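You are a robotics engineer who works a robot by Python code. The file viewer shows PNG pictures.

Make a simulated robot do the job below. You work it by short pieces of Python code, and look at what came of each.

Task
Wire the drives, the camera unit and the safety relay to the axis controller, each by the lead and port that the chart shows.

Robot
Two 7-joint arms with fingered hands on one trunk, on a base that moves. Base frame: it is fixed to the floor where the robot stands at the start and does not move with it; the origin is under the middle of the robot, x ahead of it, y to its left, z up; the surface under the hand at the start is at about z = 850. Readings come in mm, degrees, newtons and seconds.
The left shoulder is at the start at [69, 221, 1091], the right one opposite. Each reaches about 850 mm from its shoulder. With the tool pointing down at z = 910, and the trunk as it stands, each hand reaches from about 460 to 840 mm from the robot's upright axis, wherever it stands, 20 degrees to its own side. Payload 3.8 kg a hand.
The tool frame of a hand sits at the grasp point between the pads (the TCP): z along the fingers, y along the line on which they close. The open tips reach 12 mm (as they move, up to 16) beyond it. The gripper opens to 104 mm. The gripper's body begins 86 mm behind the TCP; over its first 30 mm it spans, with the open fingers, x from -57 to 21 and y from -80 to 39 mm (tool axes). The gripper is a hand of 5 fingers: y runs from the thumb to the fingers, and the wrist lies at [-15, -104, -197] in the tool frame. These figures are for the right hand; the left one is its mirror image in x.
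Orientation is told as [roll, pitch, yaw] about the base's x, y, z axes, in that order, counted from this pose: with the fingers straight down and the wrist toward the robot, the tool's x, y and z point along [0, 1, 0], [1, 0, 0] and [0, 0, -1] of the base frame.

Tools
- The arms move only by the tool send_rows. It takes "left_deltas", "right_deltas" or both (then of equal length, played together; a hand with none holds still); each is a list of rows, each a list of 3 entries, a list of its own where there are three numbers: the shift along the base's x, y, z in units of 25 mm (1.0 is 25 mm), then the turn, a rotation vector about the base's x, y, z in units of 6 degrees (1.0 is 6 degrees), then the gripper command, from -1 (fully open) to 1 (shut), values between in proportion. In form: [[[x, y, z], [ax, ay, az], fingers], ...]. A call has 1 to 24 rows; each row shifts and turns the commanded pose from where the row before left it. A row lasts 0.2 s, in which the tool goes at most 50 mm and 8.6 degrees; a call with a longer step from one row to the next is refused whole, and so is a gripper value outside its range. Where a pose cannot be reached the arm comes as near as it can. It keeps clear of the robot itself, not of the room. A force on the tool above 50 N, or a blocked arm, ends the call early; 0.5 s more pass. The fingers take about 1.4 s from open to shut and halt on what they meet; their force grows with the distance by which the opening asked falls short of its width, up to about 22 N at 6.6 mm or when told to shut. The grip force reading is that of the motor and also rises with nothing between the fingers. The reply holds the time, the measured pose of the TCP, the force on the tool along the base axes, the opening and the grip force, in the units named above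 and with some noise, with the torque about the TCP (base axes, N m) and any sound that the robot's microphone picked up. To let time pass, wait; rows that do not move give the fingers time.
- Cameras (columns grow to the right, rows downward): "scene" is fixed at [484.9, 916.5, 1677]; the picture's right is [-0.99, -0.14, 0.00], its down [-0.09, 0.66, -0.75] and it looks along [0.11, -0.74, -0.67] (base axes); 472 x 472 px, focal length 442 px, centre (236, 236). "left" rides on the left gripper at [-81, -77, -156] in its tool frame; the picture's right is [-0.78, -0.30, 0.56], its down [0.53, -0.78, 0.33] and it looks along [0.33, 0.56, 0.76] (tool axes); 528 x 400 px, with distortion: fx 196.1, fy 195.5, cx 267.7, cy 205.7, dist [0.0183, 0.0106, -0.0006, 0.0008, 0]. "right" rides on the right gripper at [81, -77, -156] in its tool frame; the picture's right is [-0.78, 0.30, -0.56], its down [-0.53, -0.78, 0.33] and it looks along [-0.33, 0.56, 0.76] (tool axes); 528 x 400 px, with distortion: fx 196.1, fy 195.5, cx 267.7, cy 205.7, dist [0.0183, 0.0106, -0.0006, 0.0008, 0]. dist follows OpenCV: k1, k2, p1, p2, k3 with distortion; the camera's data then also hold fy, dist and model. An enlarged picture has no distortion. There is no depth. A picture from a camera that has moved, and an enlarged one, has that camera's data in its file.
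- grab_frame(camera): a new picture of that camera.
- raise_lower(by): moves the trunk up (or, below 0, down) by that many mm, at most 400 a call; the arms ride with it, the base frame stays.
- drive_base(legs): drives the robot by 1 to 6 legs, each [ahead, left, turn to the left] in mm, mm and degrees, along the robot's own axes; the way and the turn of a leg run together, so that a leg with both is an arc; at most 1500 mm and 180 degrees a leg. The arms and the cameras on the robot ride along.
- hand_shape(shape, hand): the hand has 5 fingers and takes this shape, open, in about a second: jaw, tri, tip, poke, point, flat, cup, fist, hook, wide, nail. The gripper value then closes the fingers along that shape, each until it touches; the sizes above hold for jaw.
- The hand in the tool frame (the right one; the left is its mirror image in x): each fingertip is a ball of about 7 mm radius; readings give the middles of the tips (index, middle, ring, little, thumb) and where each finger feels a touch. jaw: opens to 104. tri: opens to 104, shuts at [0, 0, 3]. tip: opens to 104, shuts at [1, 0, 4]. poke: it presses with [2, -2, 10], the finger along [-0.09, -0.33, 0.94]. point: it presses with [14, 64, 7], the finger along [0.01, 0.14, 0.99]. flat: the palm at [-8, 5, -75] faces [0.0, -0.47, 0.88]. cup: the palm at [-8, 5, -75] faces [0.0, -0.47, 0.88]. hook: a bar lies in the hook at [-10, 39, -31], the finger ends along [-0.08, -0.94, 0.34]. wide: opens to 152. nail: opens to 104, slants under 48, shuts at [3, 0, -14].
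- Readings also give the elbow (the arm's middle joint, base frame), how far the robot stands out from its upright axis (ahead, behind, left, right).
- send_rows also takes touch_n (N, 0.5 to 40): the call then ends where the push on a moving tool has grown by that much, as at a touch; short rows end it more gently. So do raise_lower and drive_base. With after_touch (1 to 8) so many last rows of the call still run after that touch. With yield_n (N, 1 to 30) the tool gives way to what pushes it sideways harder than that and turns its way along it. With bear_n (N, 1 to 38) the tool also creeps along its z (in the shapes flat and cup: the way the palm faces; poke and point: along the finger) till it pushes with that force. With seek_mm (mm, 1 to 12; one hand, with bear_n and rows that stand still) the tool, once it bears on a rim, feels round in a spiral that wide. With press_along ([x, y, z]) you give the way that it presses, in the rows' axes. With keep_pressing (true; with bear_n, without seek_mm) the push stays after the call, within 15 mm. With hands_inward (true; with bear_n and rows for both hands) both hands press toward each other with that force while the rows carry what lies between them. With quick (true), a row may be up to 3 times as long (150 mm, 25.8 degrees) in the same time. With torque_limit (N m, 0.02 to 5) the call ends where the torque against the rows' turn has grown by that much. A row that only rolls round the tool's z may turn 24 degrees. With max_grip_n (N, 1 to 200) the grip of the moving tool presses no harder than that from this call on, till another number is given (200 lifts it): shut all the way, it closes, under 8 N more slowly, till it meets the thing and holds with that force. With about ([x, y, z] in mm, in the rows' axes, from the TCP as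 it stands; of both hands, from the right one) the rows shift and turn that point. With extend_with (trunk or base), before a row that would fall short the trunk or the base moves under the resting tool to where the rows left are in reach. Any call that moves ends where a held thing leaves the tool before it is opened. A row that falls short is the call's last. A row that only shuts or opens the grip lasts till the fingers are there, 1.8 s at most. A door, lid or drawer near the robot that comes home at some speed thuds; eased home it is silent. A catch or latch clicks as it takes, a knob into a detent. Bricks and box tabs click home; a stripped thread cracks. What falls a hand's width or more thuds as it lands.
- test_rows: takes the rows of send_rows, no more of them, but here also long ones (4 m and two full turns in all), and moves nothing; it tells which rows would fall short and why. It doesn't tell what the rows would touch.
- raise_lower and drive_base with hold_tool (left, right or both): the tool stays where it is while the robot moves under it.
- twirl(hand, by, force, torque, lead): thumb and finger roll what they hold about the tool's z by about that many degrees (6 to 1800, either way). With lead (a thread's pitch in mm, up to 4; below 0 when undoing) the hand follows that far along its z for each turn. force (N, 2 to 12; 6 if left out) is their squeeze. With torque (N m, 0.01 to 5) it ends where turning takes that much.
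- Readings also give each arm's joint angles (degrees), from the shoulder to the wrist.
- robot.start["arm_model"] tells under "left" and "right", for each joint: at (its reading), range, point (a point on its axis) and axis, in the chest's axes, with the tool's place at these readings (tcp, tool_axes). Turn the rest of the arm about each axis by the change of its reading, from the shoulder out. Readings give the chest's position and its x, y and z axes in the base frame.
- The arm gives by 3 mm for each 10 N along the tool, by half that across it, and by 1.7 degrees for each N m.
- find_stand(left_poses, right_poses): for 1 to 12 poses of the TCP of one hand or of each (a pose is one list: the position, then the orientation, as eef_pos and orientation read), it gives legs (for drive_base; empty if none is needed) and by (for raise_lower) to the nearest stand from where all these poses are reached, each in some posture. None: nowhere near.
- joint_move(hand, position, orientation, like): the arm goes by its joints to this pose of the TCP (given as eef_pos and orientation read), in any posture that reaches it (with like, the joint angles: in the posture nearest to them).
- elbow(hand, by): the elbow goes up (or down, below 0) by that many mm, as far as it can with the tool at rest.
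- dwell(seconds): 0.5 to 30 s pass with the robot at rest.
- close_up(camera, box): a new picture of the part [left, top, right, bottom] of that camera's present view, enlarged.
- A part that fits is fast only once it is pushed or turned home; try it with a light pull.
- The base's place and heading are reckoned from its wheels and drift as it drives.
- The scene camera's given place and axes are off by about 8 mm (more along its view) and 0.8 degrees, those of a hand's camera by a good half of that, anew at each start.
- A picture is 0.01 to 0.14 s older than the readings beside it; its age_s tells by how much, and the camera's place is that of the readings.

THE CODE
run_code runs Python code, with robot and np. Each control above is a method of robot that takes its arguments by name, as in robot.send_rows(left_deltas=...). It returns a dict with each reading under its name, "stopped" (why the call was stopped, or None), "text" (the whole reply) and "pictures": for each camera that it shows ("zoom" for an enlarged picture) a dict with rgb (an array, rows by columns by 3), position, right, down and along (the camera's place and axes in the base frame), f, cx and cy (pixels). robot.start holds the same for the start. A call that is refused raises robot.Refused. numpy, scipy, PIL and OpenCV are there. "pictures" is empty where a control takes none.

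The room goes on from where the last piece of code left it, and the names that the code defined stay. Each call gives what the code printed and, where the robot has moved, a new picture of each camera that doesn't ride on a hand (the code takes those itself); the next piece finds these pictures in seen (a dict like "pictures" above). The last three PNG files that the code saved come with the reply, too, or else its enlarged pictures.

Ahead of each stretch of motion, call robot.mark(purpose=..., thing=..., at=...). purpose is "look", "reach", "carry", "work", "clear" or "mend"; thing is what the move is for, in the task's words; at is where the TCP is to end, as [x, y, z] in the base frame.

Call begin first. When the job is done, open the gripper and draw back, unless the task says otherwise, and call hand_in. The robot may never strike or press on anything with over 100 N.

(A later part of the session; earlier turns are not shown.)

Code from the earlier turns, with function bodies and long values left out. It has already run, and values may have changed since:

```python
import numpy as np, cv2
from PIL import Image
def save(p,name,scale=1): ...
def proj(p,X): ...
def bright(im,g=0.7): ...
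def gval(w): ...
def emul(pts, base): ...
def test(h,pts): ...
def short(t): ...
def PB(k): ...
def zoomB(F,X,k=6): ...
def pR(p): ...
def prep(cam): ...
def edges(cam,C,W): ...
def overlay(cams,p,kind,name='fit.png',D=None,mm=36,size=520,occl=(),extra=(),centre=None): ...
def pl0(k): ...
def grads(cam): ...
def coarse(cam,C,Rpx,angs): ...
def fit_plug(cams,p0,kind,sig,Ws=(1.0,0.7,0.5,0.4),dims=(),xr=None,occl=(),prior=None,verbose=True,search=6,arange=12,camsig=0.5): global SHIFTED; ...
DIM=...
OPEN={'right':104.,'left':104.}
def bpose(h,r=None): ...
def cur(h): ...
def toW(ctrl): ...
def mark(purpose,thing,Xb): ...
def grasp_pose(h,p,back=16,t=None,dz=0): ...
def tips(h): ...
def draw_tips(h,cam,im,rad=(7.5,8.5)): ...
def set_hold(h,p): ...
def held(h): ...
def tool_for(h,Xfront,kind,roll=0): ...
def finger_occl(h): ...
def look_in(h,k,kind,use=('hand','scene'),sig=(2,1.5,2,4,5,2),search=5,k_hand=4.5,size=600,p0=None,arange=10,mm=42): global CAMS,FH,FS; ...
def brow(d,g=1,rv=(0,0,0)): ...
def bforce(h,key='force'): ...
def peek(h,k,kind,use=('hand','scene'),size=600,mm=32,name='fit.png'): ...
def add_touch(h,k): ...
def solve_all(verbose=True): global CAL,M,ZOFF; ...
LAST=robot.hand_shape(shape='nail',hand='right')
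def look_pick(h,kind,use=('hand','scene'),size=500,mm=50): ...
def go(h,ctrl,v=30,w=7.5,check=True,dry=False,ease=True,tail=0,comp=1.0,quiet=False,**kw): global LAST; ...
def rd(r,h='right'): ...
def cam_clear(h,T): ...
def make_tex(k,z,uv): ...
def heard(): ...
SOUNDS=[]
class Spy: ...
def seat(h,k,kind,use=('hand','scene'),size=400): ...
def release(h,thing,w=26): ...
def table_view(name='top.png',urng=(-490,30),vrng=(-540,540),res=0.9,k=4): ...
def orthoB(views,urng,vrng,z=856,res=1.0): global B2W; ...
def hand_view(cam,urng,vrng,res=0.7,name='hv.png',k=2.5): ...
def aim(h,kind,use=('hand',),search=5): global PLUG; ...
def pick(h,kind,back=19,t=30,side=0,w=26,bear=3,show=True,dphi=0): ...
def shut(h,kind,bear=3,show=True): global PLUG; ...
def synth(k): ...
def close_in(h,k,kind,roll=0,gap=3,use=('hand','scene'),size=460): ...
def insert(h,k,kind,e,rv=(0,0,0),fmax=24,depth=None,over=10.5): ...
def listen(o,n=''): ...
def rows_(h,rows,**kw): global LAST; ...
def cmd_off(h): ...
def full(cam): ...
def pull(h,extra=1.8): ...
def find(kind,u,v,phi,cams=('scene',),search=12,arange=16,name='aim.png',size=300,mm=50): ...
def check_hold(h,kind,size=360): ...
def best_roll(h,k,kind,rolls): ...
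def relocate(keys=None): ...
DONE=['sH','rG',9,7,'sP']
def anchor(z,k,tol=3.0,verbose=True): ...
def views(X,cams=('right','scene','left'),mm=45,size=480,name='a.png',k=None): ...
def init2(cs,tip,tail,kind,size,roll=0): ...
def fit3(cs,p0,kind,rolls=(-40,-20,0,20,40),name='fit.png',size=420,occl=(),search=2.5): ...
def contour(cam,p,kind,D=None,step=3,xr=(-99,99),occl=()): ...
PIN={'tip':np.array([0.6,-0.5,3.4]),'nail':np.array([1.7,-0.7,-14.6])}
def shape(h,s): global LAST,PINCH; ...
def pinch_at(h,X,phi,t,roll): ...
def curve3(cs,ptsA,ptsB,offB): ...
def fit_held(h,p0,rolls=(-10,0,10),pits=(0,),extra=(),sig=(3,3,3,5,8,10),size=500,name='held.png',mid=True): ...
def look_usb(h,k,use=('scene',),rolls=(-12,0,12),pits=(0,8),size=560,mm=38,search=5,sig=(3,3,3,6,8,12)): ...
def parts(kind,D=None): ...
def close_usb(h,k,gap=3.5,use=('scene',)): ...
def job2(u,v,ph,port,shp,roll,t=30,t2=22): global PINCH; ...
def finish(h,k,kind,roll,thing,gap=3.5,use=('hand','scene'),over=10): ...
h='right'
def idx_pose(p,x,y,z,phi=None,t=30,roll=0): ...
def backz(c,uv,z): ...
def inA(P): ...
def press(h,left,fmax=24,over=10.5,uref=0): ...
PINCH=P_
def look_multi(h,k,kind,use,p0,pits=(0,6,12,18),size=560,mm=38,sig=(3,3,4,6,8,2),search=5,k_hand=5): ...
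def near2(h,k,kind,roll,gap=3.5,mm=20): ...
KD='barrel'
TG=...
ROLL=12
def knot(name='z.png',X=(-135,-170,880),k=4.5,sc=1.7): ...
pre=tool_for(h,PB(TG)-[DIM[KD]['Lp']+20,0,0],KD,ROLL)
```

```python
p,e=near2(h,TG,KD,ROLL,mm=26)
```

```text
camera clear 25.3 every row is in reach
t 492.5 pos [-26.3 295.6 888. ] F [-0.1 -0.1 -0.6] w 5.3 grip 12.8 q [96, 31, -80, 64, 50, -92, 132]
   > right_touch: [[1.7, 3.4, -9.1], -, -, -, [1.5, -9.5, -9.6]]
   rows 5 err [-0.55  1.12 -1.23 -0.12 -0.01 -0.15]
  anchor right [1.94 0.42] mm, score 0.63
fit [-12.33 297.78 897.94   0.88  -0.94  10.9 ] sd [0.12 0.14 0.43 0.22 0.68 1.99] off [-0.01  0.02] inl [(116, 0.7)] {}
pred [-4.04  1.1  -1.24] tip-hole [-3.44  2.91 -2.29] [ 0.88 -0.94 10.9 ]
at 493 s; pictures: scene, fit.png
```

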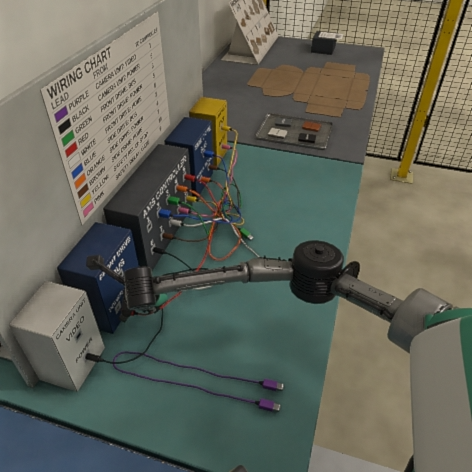

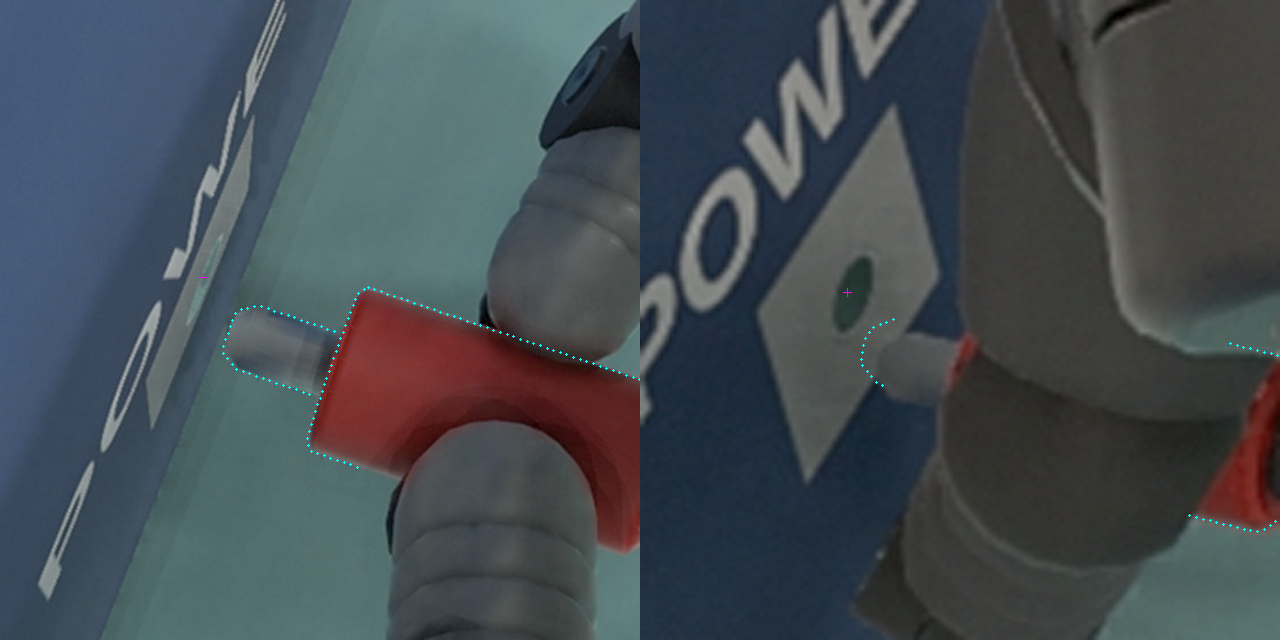

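```python
def two_view(h,k,kind,p0,mm=22):
    mid=PB(k)-[10,0,0]; oc=finger_occl(h)
    cH=anchor(zoomB(full(h),mid-[8,0,0],k=6),k); cS=anchor(zoomB(full('scene'),mid,k=6),k)
    p,_=fit_plug([cH],p0,kind,(2,2,0.5,2,2,2),occl=oc,camsig=[0.1 if cH['ok'] else 0.6],search=3,arange=4); cH=SHIFTED[0]
    r=p[:3]-cH['position']; r/=np.linalg.norm(r); out=[]
    for s in np.arange(-3,6.1,0.5):
        q=p.copy(); q[:3]+=s*r; C=contour(cS,q,kind,step=1); x=(C[:,:3]-q[:3])@pR(q)[:,0] if False else None
        tipuv=proj(cS,q[:3]+pR(q)[:,0]*(DIM[kind]['Lp']-DIM[kind]['rp']))[0]; sc=cS['f']/((q[:3]-cS['position'])@cS['along'])
        C=C[np.linalg.norm(C[:,6:8]-tipuv,axis=1)<sc*DIM[kind]['rp']*1.5]; dd,w=edges(cS,C,4); out.append((np.mean(w*np.exp(-dd**2/0.6)),s))
    print([(round(a,2),s) for a,s in out]); s=max(out)[1]; p=p.copy(); p[:3]+=s*r
    overlay([cH,cS],p,kind,centre=mid,mm=mm,size=640,extra=[PB(k)])
    e=p[:3]+pR(p)[:,0]*DIM[kind]['Lp']-PB(k); print('tip-hole',e,p[3:],'tips',((tips(h)[[0,4]]-p[:3])@pR(p)).ravel().round(1)); return p,e
p,e=two_view(h,TG,KD,p)
```

```text
anchor right [1.94 0.42] mm, score 0.63
fit [-12.37 297.63 897.2    0.76  -1.69  11.1 ] sd [0.12 0.14 0.39 0.23 0.76 1.99] off [-0.    0.01] inl [(116, 0.75)] {}
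[(np.float64(0.02), np.float64(-3.0)), (np.float64(0.02), np.float64(-2.5)), (np.float64(0.01), np.float64(-2.0)), (np.float64(0.01), np.float64(-1.5)), (np.float64(0.03), np.float64(-1.0)), (np.float64(0.04), np.float64(-0.5)), (np.float64(0.07), np.float64(0.0)), (np.float64(0.18), np.float64(0.5)), (np.float64(0.29), np.float64(1.0)), (np.float64(0.25), np.float64(1.5)), (np.float64(0.2), np.float64(2.0)), (np.float64(0.22), np.float64(2.5)), (np.float64(0.21), np.float64(3.0)), (np.float64(0.16), np.float64(3.5)), (np.float64(0.09), np.float64(4.0)), (np.float64(0.03), np.float64(4.5)), (np.float64(0.01), np.float64(5.0)), (np.float64(0.0), np.float64(5.5)), (np.float64(0.0), np.float64(6.0))]
tip-hole [-3.45  2.55 -4.12] [ 0.76 -1.69 11.1 ] tips [-16.4 -11.5   4.8 -15.5  11.2   6.7]
at 493 s; pictures: fit.png
```

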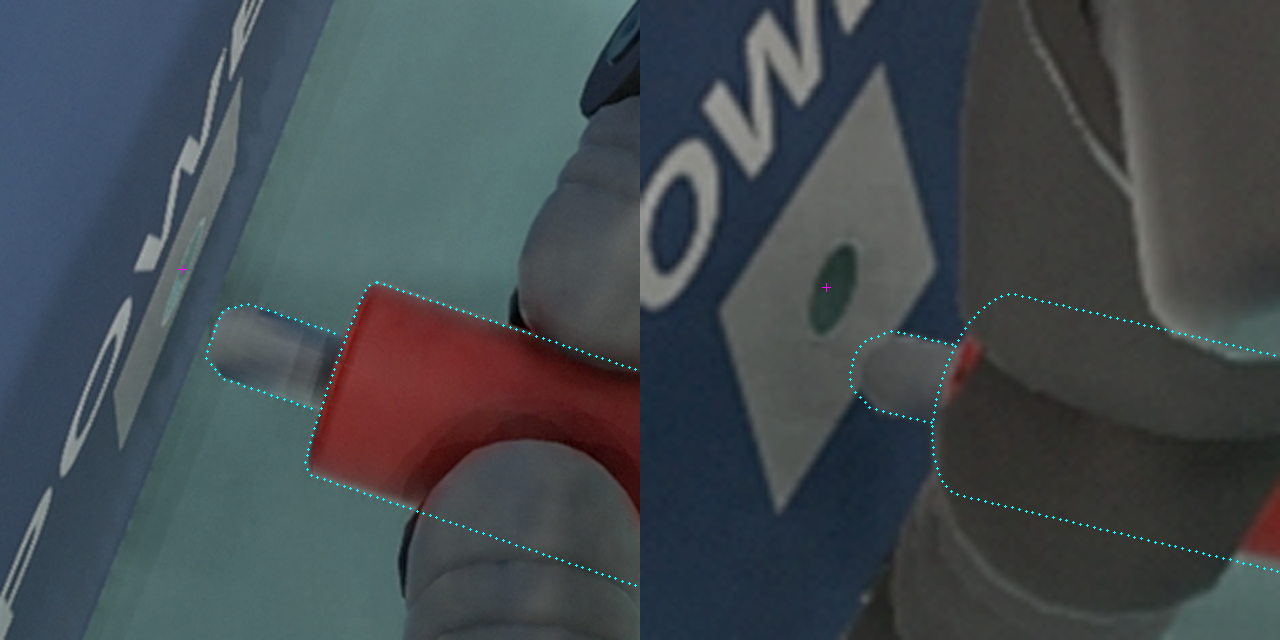

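```python
set_hold(h,p)
mark('work','red lead plug into front drive POWER',tool_for(h,PB(TG),KD,ROLL))
rows_(h,[brow([0.3,-e[1]-0.3,-e[2]+0.2],1,[0,-1.0,-0.5]),brow([0,0,0])])
p,e=two_view(h,TG,KD,held(h))
import os; os.replace('fit.png','near.png'); save(np.array(Image.open('near.png')),'near.png')
if np.abs(e[1:]).max()<2.2:
    ok=insert(h,TG,KD,e,depth=4.5,over=10)
    if ok: pull(h); DONE.append(TG)
    seat(h,TG,KD,size=480,use=('hand','scene')); print(ok)
```

```text
in hand: front [15.85 -3.67 -1.51] axis [ 0.9  -0.02  0.43]
t 493.1 pos [-27.5 292.6 893.4] F [ 0.1 -1.   1.2] w 5.3 grip 12.2 q [96, 32, -80, 66, 49, -92, 133]
   > right_touch: [[1.0, 4.3, -7.8], -, -, -, [1.7, -8.5, -10.2]]
  anchor right [0.88 0.59] mm, score 0.74
fit [-13.38 294.77 901.15  -0.12  -0.72  11.68] sd [0.12 0.14 0.39 0.23 0.75 1.98] off [-0.    0.01] inl [(116, 0.78)] {}
[(np.float64(0.05), np.float64(-3.0)), (np.float64(0.04), np.float64(-2.5)), (np.float64(0.03), np.float64(-2.0)), (np.float64(0.03), np.float64(-1.5)), (np.float64(0.03), np.float64(-1.0)), (np.float64(0.04), np.float64(-0.5)), (np.float64(0.09), np.float64(0.0)), (np.float64(0.24), np.float64(0.5)), (np.float64(0.4), np.float64(1.0)), (np.float64(0.49), np.float64(1.5)), (np.float64(0.42), np.float64(2.0)), (np.float64(0.2), np.float64(2.5)), (np.float64(0.07), np.float64(3.0)), (np.float64(0.04), np.float64(3.5)), (np.float64(0.05), np.float64(4.0)), (np.float64(0.13), np.float64(4.5)), (np.float64(0.2), np.float64(5.0)), (np.float64(0.23), np.float64(5.5)), (np.float64(0.12), np.float64(6.0))]
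tip-hole [-4.43 -0.55 -0.51] [-0.12 -0.72 11.68] tips [-16.7 -11.5   7.1 -15.9  11.3   8.8]
t 494.6 pos [-17.8 292.7 892.5] F [-4.   1.2  0. ] w 5.3 grip 22.2 q [96, 30, -80, 62, 49, -91, 131]
   > right_touch: [[-0.4, 4.4, -8.5], -, -, -, [2.7, -10.4, -8.1]]
   in by 5.3
t 496.0 pos [-10.4 292.4 893.2] F [-11.8   1.5   0.1] w 5.5 grip 22.5 q [96, 27, -80, 57, 49, -90, 130]
   > right_touch: [[0.4, 5.1, -7.8], -, -, -, [-0.5, -8.5, -8.6]]
   in by 12.7 [2.1, 9.3, -12.8] [-0.3, -13.1, -13.8]
fit [ -1.82 294.68 900.2    3.45  -3.8   -0.38] sd [0.34 0.23 0.27 0.42 1.32 1.99] off [-0.96 -0.55  0.02 -0.03] inl [(80, 0.6), (26, 0.85)] {}
   seat [-1.82 -0.32  0.12  3.45 -3.8  -0.38]
False
at 496 s; pictures: scene, near.png, fit.png
```

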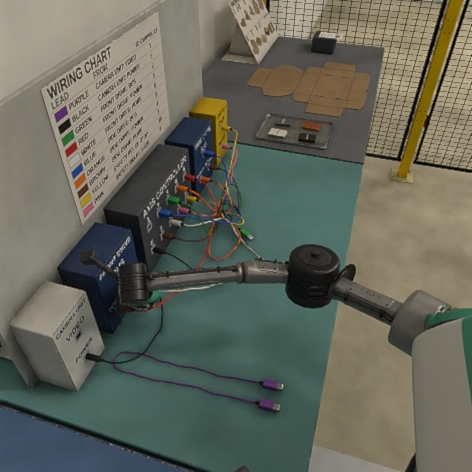

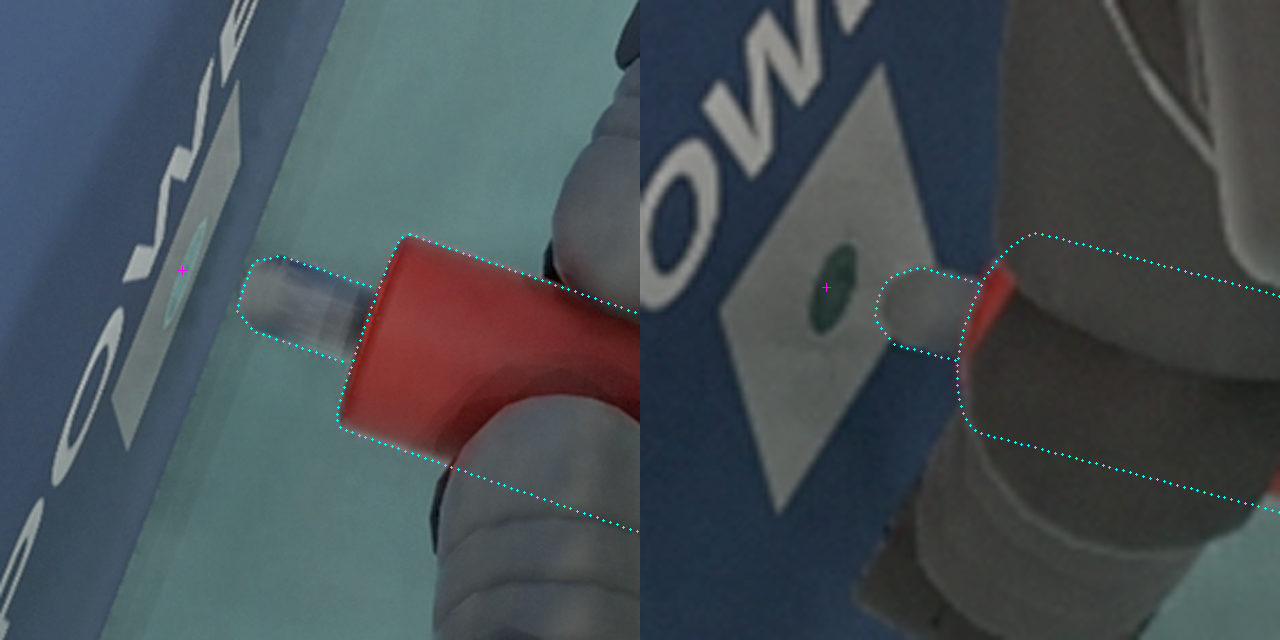

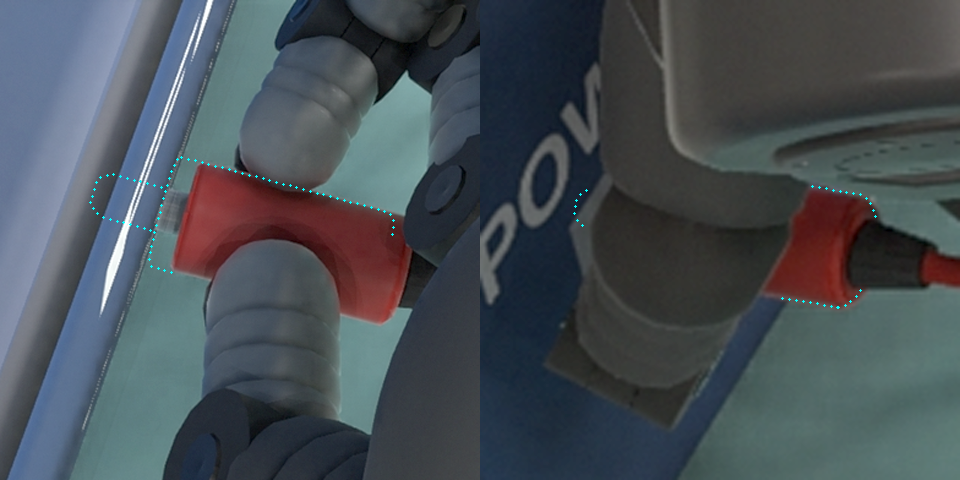

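```python
n0=len(SOUNDS)
rows_(h,[brow([-1.0,1.3,-1.2],1,[0,0,-1]),brow([1.0,0.8,-0.8],1,[0,0,-0.7]),brow([2.0,0.3,0]),brow([2.0,0.2,0]),brow([1.5,0,0])],touch_n=10)
print(tips(h)[[0,4]]-PB(TG),len(SOUNDS)-n0)
X=PB(TG)-[18,0,0]; pS=np.r_[PB(TG),0,0,0]
overlay([zoomB(full('scene'),X,k=6),zoomB(full(h),X,k=5),zoomB(full('left'),X,k=6)],pS,KD,size=460,mm=34,name='fit.png',centre=X)
```

```text
SOUND rows heard: snap
t 497.4 pos [ -5.9 294.6 893.3] F [-16.1  -1.9   2.2] w 5.8 grip 21.6 q [96, 25, -80, 54, 48, -90, 130]
   > right_touch: [[0.6, 4.4, -7.9], -, -, -, [-1.4, -8.5, -8.7]]
   > heard: snap
[[ -9.87 -11.84   3.56]
 [-10.73   9.68   9.49]] 1
at 497 s; pictures: scene, fit.png
```

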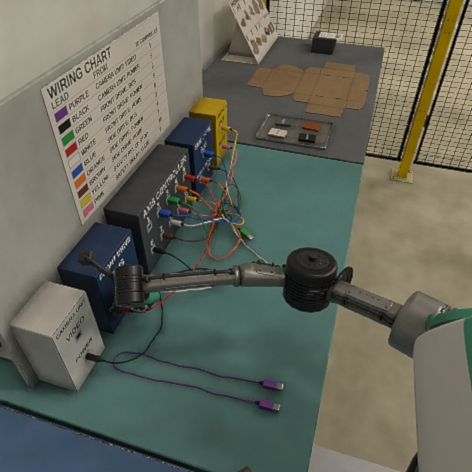

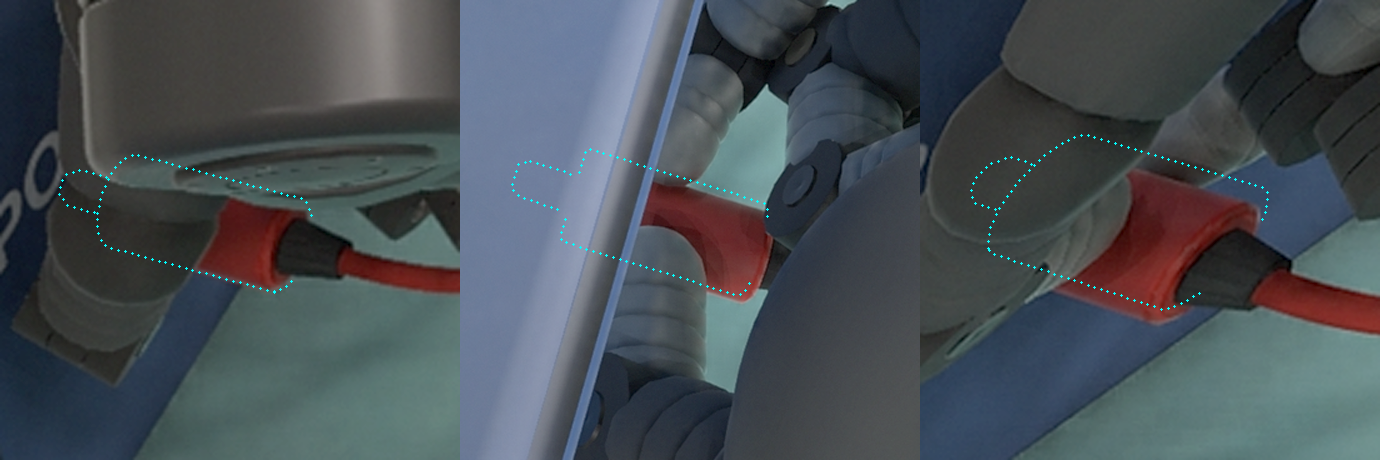

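```python
pull(h); DONE.append(TG)
overlay([zoomB(full('scene'),X,k=6),zoomB(full(h),X,k=5),zoomB(full('left'),X,k=6)],pS,KD,size=360,mm=34,name='fit.png',centre=X)
table_view(name='top.png',urng=(-440,30),vrng=(-420,500),res=0.72)
U1=find('usb',-367,393,182,cams=('scene',),search=8,arange=10,name=None); U2=find('usb',-365,350,183,cams=('scene',),search=8,arange=10,name=None)
```

```text
t 498.6 pos [ -8.9 294.5 891.4] F [ 3.5 -1.8  1.9] w 5.1 grip 22.3 q [97, 27, -82, 57, 50, -90, 132]
   > right_touch: [[0.4, 4.0, -8.8], -, -, -, [0.8, -9.4, -8.2]]
   pull: L 11.5 moved -3.0 F [ 3.5 -1.8  1.9]
fit [-383.17  393.51  856.75  182.12    0.03   -0.32] sd [0.21 0.29 0.39 0.28 0.47 0.36] off [-0.    0.01] inl [(212, 0.89)] {}
fit [-379.3   349.57  856.77  183.15    0.01   -0.41] sd [0.21 0.31 0.39 0.31 0.47 0.38] off [-0.    0.01] inl [(203, 0.86)] {}
at 499 s; pictures: scene, fit.png, top.png
```

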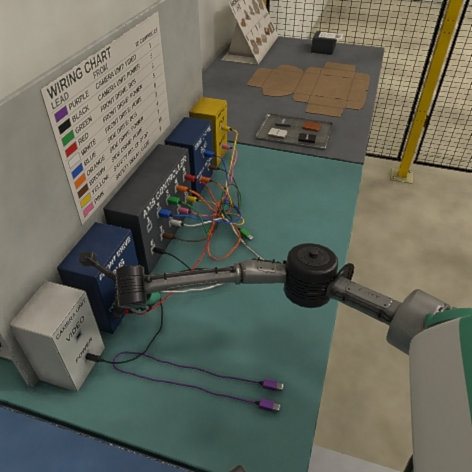

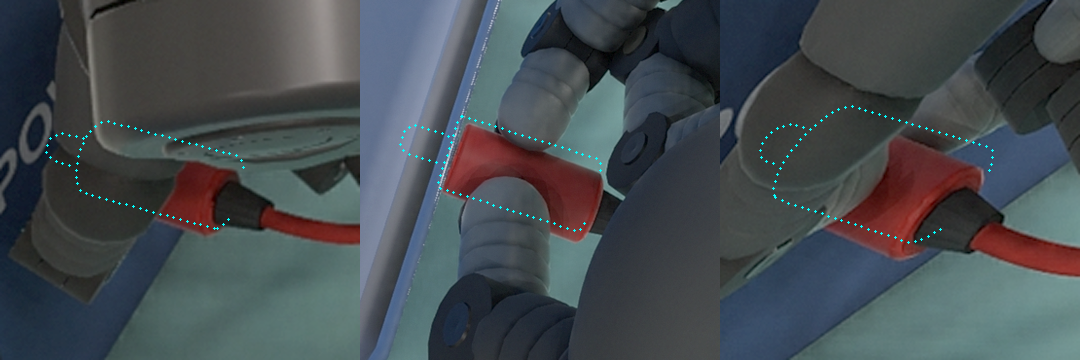

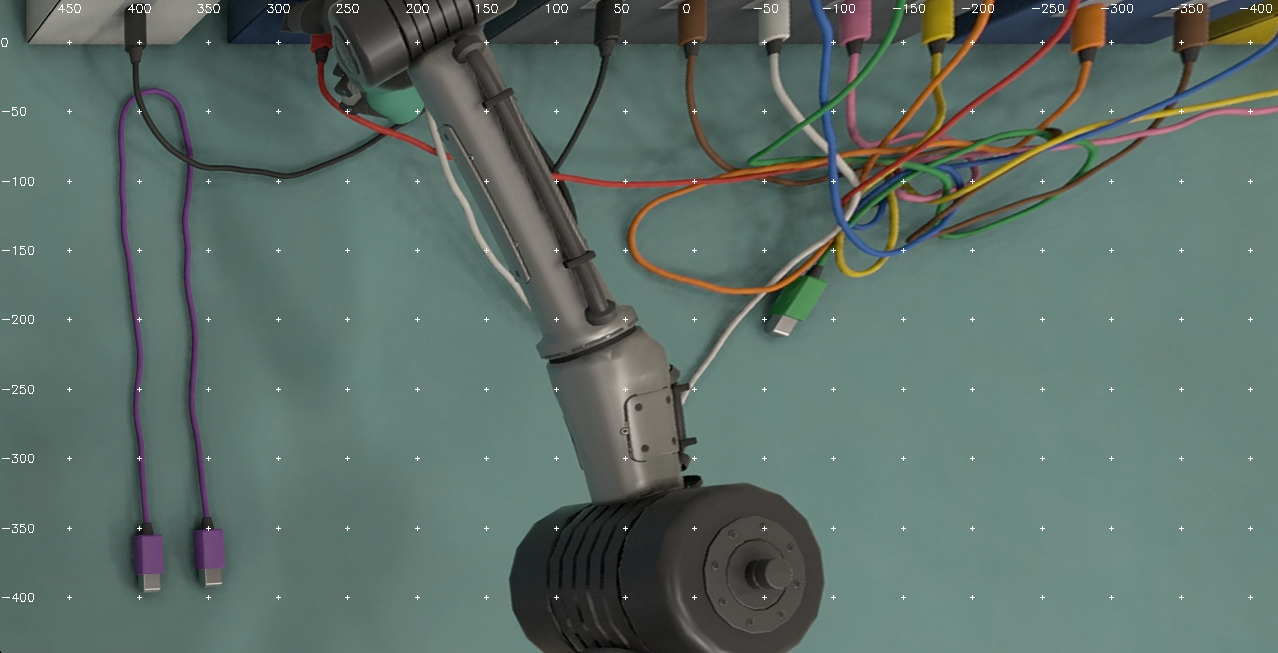

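```python
KD='usb'; PLUG=U2.copy(); P_=PINCH; PINCH=PIN['tip']; G=grasp_pose(h,PLUG,19,29); E=pinch_at(h,PB(1)+[-18+14,0,0],0,24,0); E2=pinch_at(h,PB(1)+[-18+14,0,0],0,29,0); PINCH=P_
c=cur(h)
path=[np.r_[c[:3]+[-14,0,24],c[3:6],24],[-110,295,960,15,27,7,40],[-240,310,975,90,28,2,65],[-335,340,945,155,29,0,90],np.r_[G[:2],G[2]+62,G[3]-3,G[4:6],104],np.r_[G[:2],G[2]+42,G[3:6],104]]
back=[np.r_[G,30],np.r_[G+[0,0,60,0,0,0],0],[-320,300,970,130,29,0,0],[-230,200,1010,60,28,0,0],[-120,115,1010,8,26,0,0],np.r_[E2,0],np.r_[E,0]]
t=short(test(h,toW(path+back))); print(t)
if 'every row' in t:
    release(h,'red lead plug',w=22); TG=1; mark('reach','purple lead plug',G)
    go(h,path,w=8); shape(h,'tip')
    Z=zoomB(full(h),PLUG[:3]-pR(PLUG)[:,0]*10,k=4.5)
    PLUG,_=fit_plug([Z],PLUG,'usb',[4,4,0.4,6,1,1],camsig=0.1,search=6,arange=8,occl=finger_occl(h)); overlay(SHIFTED,PLUG,'usb',size=460,mm=50,name='aim.png',occl=finger_occl(h))
    overlay([anchor(zoomB(full('scene'),X,k=6),'fP'),zoomB(full('left'),X,k=6)],pS,'barrel',size=400,mm=34,name='fit.png',centre=X)
```

```text
every row is in reach
t 499.6 pos [-11.1 294.8 891.7] F [-0.6  0.6  0.2] w 22.8 grip 0.0 q [97, 27, -82, 58, 50, -90, 132]
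t 505.8 pos [-359.2  350.9  901.3] F [0.1 0.5 0.4] w 96.9 grip 0.0 q [89, 65, -78, 102, 131, -91, -47]
   rows 27 err [-1.03 -0.33 -0.15 -0.25  0.4  -0.3 ]
t 506.9 pos [-359.2  350.9  901.4] F [-0.6 -0.1  0.3] w 96.9 grip 0.0 q [89, 65, -78, 102, 131, -91, -46]
fit [-380.25  349.73  856.44  183.49   -0.06   -0.31] sd [0.12 0.14 0.3  0.25 0.64 0.41] off [-0.01  0.02] inl [(251, 0.66)] {}
at 510 s; pictures: scene, aim.png, fit.png
```

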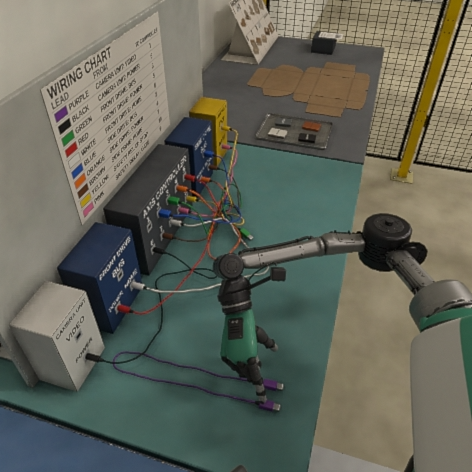

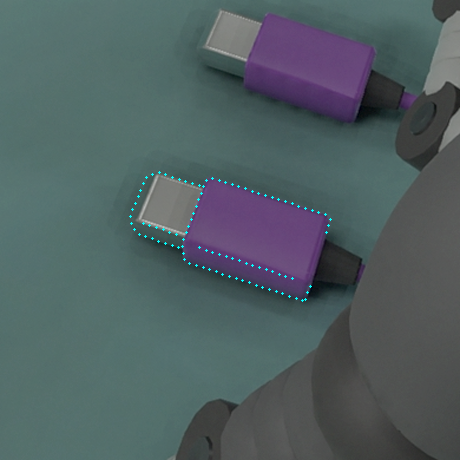

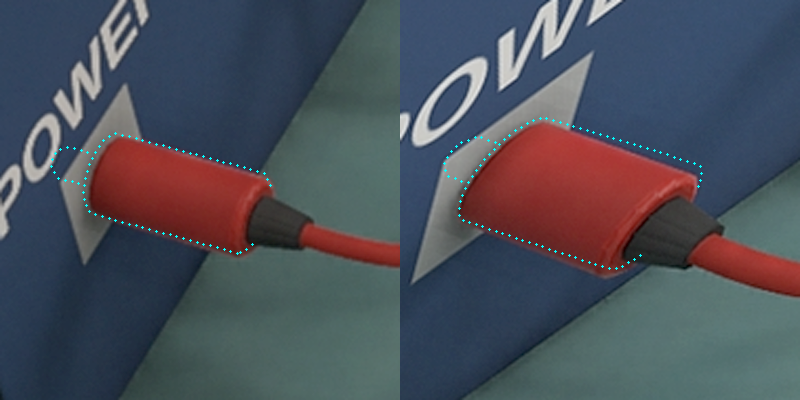

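```python
def pick_usb(h,back=19,t=29,w=27,side=0,first=True):
    G=grasp_pose(h,PLUG,back,t); G[2]+=0.8; a=np.radians(G[3]); G[:2]+=side*np.array([-np.sin(a),np.cos(a)]); g=gval(w)
    if first: go(h,[np.r_[G[:2],G[2]+36,G[3:6],50],np.r_[G[:2],G[2]+27,G[3:6],w],np.r_[G[:2],G[2]+18,G[3:6],w],np.r_[G[:2],G[2]+9,G[3:6],w]],v=6.5)
    else: go(h,[np.r_[G[:2],G[2]+24,G[3:6],w],np.r_[G[:2],G[2]+9,G[3:6],w]],v=13)
    rows_(h,[brow([0,0,-2.2],g)]*6,touch_n=2.0); T=(tips(h)[[0,4]]-PLUG[:3])@pR(PLUG); print(T.ravel().round(1))
    if T[:,2].mean()>6: print('stopped high'); return None
    rows_(h,[brow([0,0,-0.5],gval(21))]+[[[0,0,0],[0,0,0],1]]*2,bear_n=2.5,press_along=[0,0,-1]); OPEN[h]=0
    return fit_held(h,PLUG,rolls=(0,),sig=(3,3,1.5,5,5,6),size=420)
p=pick_usb(h,side=1)
```

```text
t 514.6 pos [-358.7  349.9  868.5] F [-0.4  0.6 -0.9] w 24.8 grip 0.1 q [86, 65, -79, 101, 128, -89, -50]
   rows 9 err [ 0.36 -0.64 -0.43  0.32 -0.2   0.2 ]
t 516.0 pos [-358.7  350.7  862.4] F [-0.2  0.1  1.4] w 24.8 grip 0.1 q [85, 64, -79, 101, 127, -88, -50]
   > right_touch: [-, -, -, -, [-5.7, -23.5, 11.9]]
   > stopped in row 5 (right hand): touch as t
[-19.8 -19.7   2.6 -20.1  22.7   3.6]
t 517.7 pos [-358.5  350.1  860.9] F [ 0.4 -0.   4.1] w 16.0 grip 22.1 q [85, 64, -79, 101, 127, -88, -50]
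   > right_mean force: [-0.73, -0.49, 3.91]
   > right_touch: [[0.9, 8.2, 3.3], -, -, -, [1.4, -7.9, 2.1]]
  slide -2.0
held [-380.    348.56  857.92  183.77   -1.6     1.75] 0.66 tips [-19.  -11.3   0.2 -20.2  12.8   0.4]
in hand: front [17.48 -0.12 13.01] axis [0.86 0.   0.51]
at 518 s; pictures: scene, held.png
```

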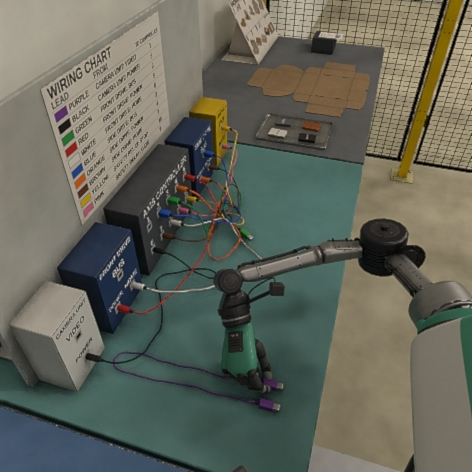

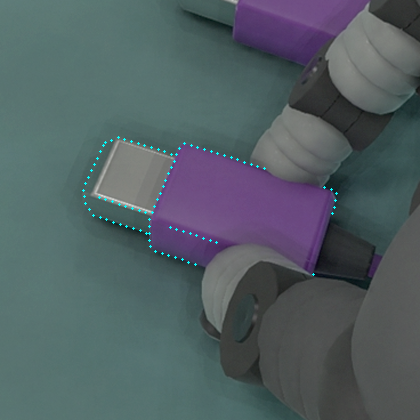

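```python
pre=tool_for(h,PB(TG)-[DIM[KD]['Lp']+20,0,0],KD); pre[5]=0; pre[4]-=2; print(pre)
mark('carry','purple lead plug to controller port 1',pre)
c=cur(h)
go(h,[np.r_[c[:3]+[2,0,45],c[3:6],0],[-320,310,965,140,29,0,0],[-235,215,1005,70,29,0,0],[-150,130,1015,15,28,0,0],np.r_[pre[:3]+[-40,2,10],pre[3]+2,pre[4:6],0],pre],w=8,tail=1)
p,e=look_usb(h,TG)
```

```text
[-54.56 109.93 987.45   0.03  28.4    0.     0.  ]
t 524.3 pos [-53.7 109.8 987.5] F [-0.2 -0.1  0.5] w 15.5 grip 22.1 q [96, 51, -70, 74, 38, -92, 114]
   > right_touch: [[1.3, 7.9, 2.8], -, -, -, [1.1, -8.5, 1.8]]
   rows 28 err [ 0.87 -0.16  0.05 -0.33 -0.3   0.2 ]
  anchor right [ 1.79 -0.6 ] mm, score 0.87
tip-hole [-20.99   0.71  -4.42] yaw,pitch,roll [ 1.09 -1.36  1.07] [0.68 0.77]
in hand: front [14.39 -0.78 15.09] axis [ 0.87 -0.02  0.49]
tips [-17.8 -12.3   4.8 -18.9  12.4   4.4]
at 524 s; pictures: scene, fit.png
```

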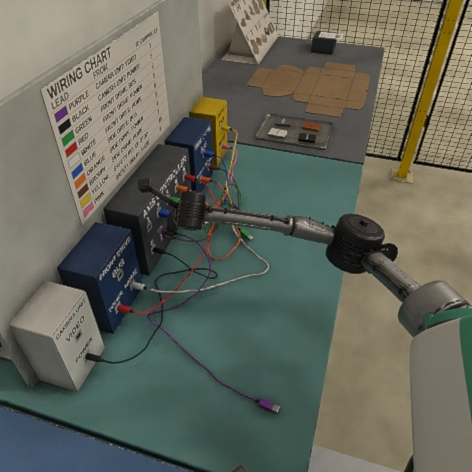

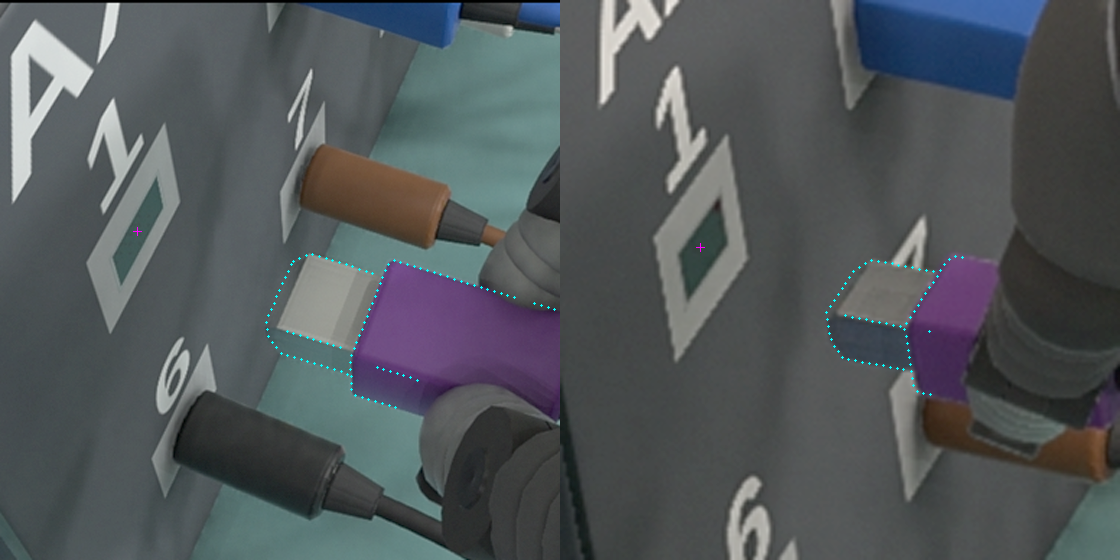

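```python
ok,e=finish(h,TG,KD,0,'purple lead plug into controller port 1')
```

```text
camera clear 112.4 every row is in reach
t 525.6 pos [-36.9 109.4 989.3] F [ 0.3 -0.5  0. ] w 15.5 grip 22.2 q [97, 48, -71, 69, 36, -90, 114]
   > right_touch: [[1.2, 7.5, 3.4], -, -, -, [1.0, -8.0, 2.1]]
   rows 6 err [-0.5  -0.44 -1.84  0.38  0.12 -0.06]
  anchor right [ 1.4  -0.62] mm, score 0.73
tip-hole [-2.81  0.38 -0.51] yaw,pitch,roll [-0.07 -0.48  0.24] [0.75 0.72]
in hand: front [16.1  -1.48 14.44] axis [ 0.86 -0.02  0.5 ]
tips [-19.  -13.1   3.3 -20.2  11.6   2.7]
t 526.9 pos [-28.7 108.5 990.3] F [-2.5 -0.1  1.3] w 14.4 grip 22.7 q [98, 46, -70, 66, 35, -89, 114]
   > right_touch: [[0.4, 5.8, 2.0], -, -, -, [0.9, -9.2, 0.7]]
   in by 5.3
t 528.4 pos [-17.9 107.6 993.1] F [-19.8  -1.6  -0.2] w 14.4 grip 22.0 q [98, 42, -70, 60, 35, -88, 112]
   > right_touch: [[1.1, 5.6, 1.7], -, -, -, [-3.6, -8.9, 1.2]]
   in by 16.2 [0.9, 10.4, 1.9] [-3.9, -11.6, 0.6]
fit [ -0.11 109.99 985.     2.77  -1.1    0.52] sd [0.26 0.26 0.27 0.53 1.2  1.08] off [-0.4  -0.83  0.    0.01] inl [(112, 0.44), (40, 0.25)] {}
   seat [-0.11 -0.01 -0.08  2.77 -1.1   0.52]
NOT HOME
at 528 s; pictures: scene, near.png, fit.png
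```

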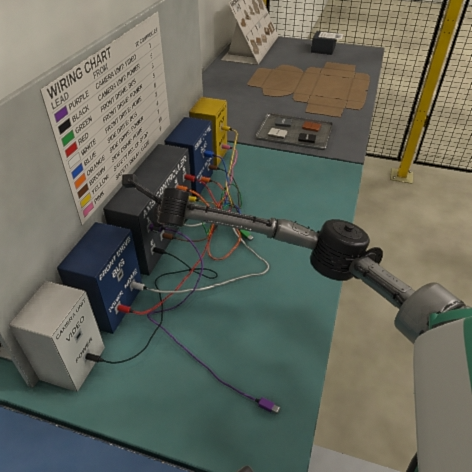

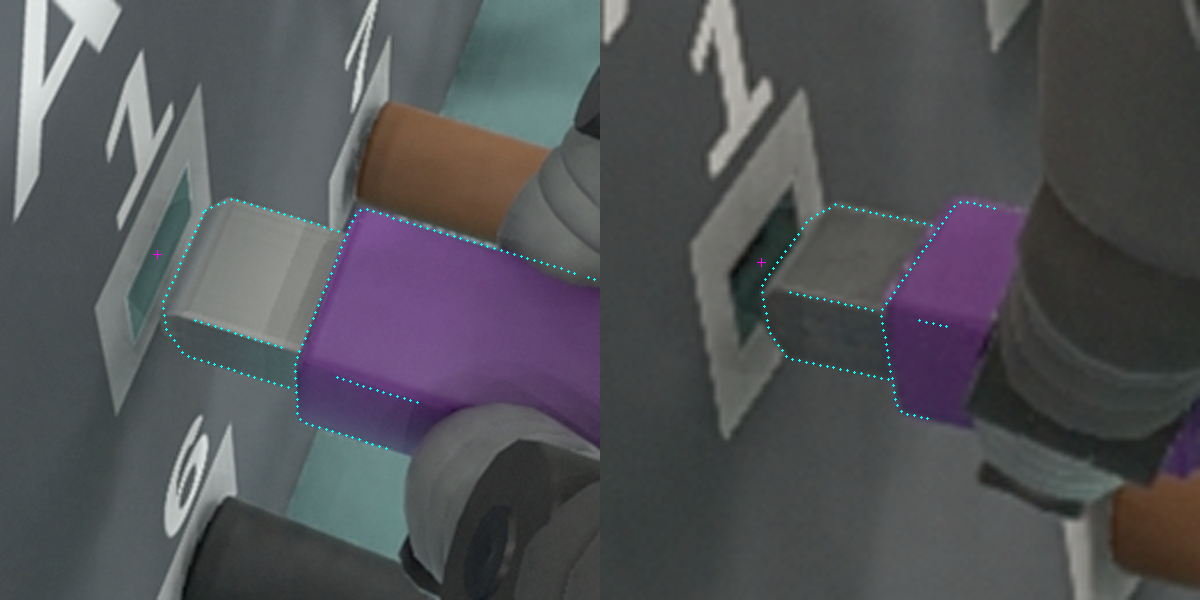

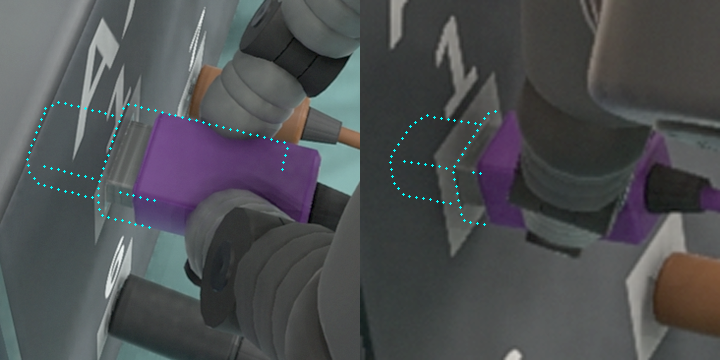

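```python
oc=finger_occl(h); mid=PB(TG)-[15,0,0]
cams=[anchor(zoomB(full(h),mid,k=6),TG),anchor(zoomB(full('scene'),mid,k=6),TG)]
DIMu=dict(DIM['usb']); 
p,_=fit_plug(cams,np.r_[PB(TG)+[-5.5,-0.5,0],4,-1,0],'usb',(2,1,1,3,3,2),occl=oc,camsig=[0.1 if c['ok'] else 0.6 for c in cams],search=2.5,arange=5)
overlay(SHIFTED,p,'usb',centre=mid,mm=28,size=600,extra=[PB(TG)],occl=oc); print(((tips(h)[[0,4]]-p[:3])@pR(p)).round(1), tips(h)[[0,4]]-PB(TG))
```

```text
anchor right [ 0.65 -0.22] mm, score 0.43
fit [ -4.84 109.43 985.12   1.8   -4.13  -0.42] sd [0.1  0.16 0.26 0.22 0.4  0.66] off [ 0.03  0.   -0.04 -0.  ] inl [(170, 0.54), (76, 0.37)] {}
[[-12.5 -12.    5.9]
 [-15.8  10.3   4.3]] [[-16.47 -12.87   6.95]
 [-20.64   9.25   5.43]]
at 528 s; pictures: fit.png
```

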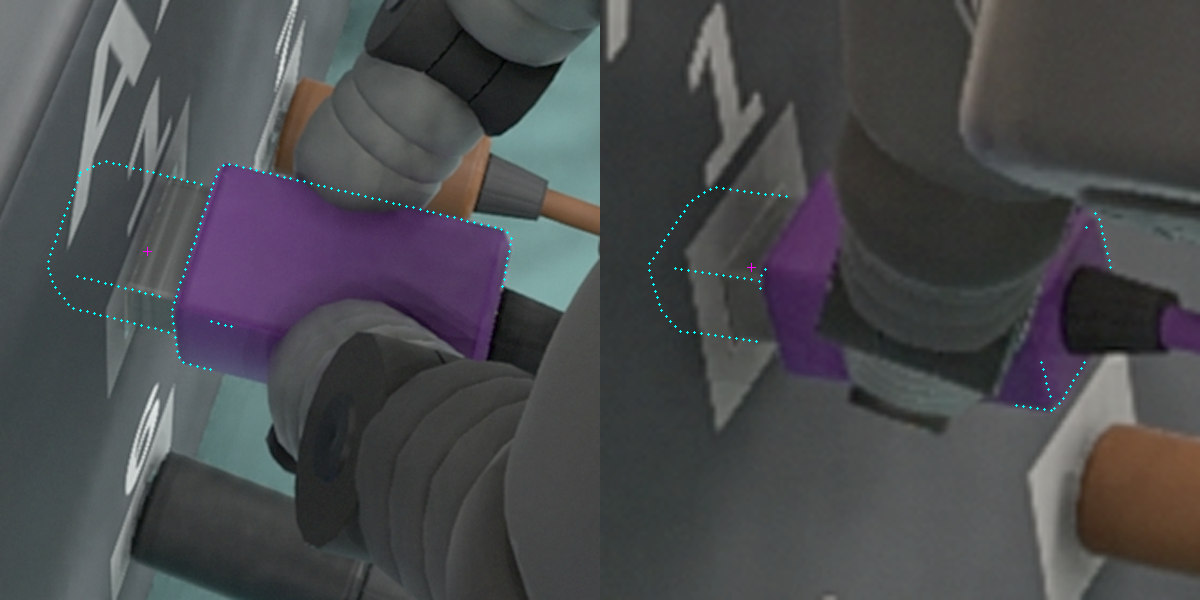

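```python
n0=len(SOUNDS)
rows_(h,[brow([-2.5,0.9,-2.2],1,[0,-1,-0.7]),brow([-0.5,0.7,-2.0],1,[0,-1,-0.7]),brow([2.0,0.2,-0.7]),brow([2.0,0.2,-0.6]),brow([1.5,0,-0.3])],touch_n=10)
print(tips(h)[[0,4]]-PB(TG),len(SOUNDS)-n0)
seat(h,TG,KD,size=480)
```

```text
t 529.9 pos [-16.9 107.4 990. ] F [-16.4  -3.9   3.9] w 14.4 grip 21.7 q [98, 43, -72, 61, 34, -87, 116]
   > right_touch: [[1.6, 6.9, 2.9], -, -, -, [-4.7, -8.8, 0.2]]
[[-13.09 -14.2    4.13]
 [-20.88   7.05   1.97]] 0
fit [ -0.2  109.95 985.09   3.08  -2.24  -1.49] sd [0.25 0.23 0.24 0.56 1.17 1.04] off [ 0.89 -0.31 -0.01 -0.  ] inl [(113, 0.42), (42, 0.4)] {}
   seat [-0.2  -0.05  0.01  3.08 -2.24 -1.49]
at 530 s; pictures: scene, fit.png
```

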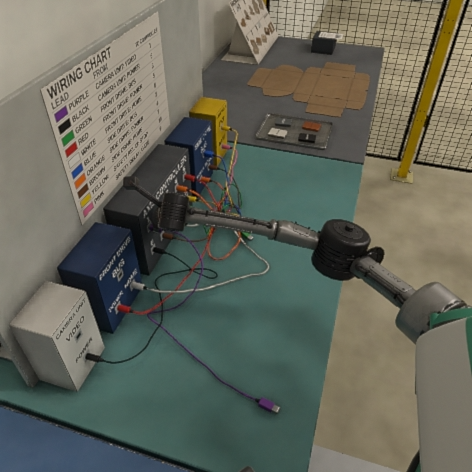

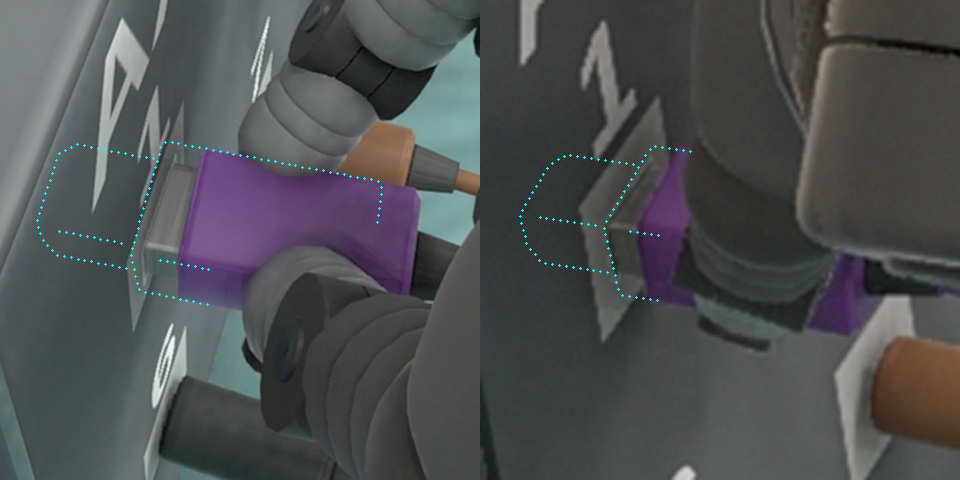

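```python
mark('mend','purple lead plug in controller port 1',[-27.5,110.3,988.6])
print(cmd_off(h))
rows_(h,[brow([-4.5,-0.8,0.8]),brow([-3,-0.4,0.4],gval(21))]); OPEN[h]=23
go(h,[[-27.5,110.5,989.0,0,30,0,23]],v=5,w=3,tail=1)
cams=[anchor(zoomB(full(h),mid,k=6),TG),anchor(zoomB(full('scene'),mid,k=6),TG)]; oc=finger_occl(h)
p,_=fit_plug(cams,np.r_[PB(TG)+[-4.8,0,0],0,0,0],'usb',(2,0.6,0.6,3,3,2),occl=oc,camsig=[0.1 if c['ok'] else 0.6 for c in cams],search=2.5,arange=5)
overlay(SHIFTED,p,'usb',centre=mid,mm=28,size=600,extra=[PB(TG)],occl=oc); print(((tips(h)[[0,4]]-p[:3])@pR(p)).round(1), tips(h)[[0,4]]-PB(TG))
```

```text
[ 8.37  4.7  -4.1 ]
t 530.8 pos [-14.  111.9 987.8] F [-0.1 -2.2  0.6] w 20.5 grip 0.1 q [98, 44, -72, 63, 34, -87, 116]
   > right_touch: [[1.5, 10.5, 2.3], -, -, -, -]
t 532.2 pos [-28.8 109.1 989.4] F [ 0.3 -0.1 -0.2] w 21.8 grip 0.0 q [97, 47, -71, 66, 37, -88, 114]
   rows 5 err [-1.3  -1.36  0.4   0.01 -0.1   0.4 ]
  anchor right [1.78 0.81] mm, score 0.54
fit [ -4.07 110.5  985.5    0.19   1.18  -0.13] sd [0.11 0.15 0.23 0.25 0.54 0.38] off [-0.08  0.07  0.07 -0.07] inl [(208, 0.64), (101, 0.4)] {}
[[-23.1 -17.8   1.5]
 [-24.1  14.8   2.4]] [[-27.12 -17.34   1.48]
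 [-28.28  15.25   2.32]]
at 532 s; pictures: scene, fit.png
```

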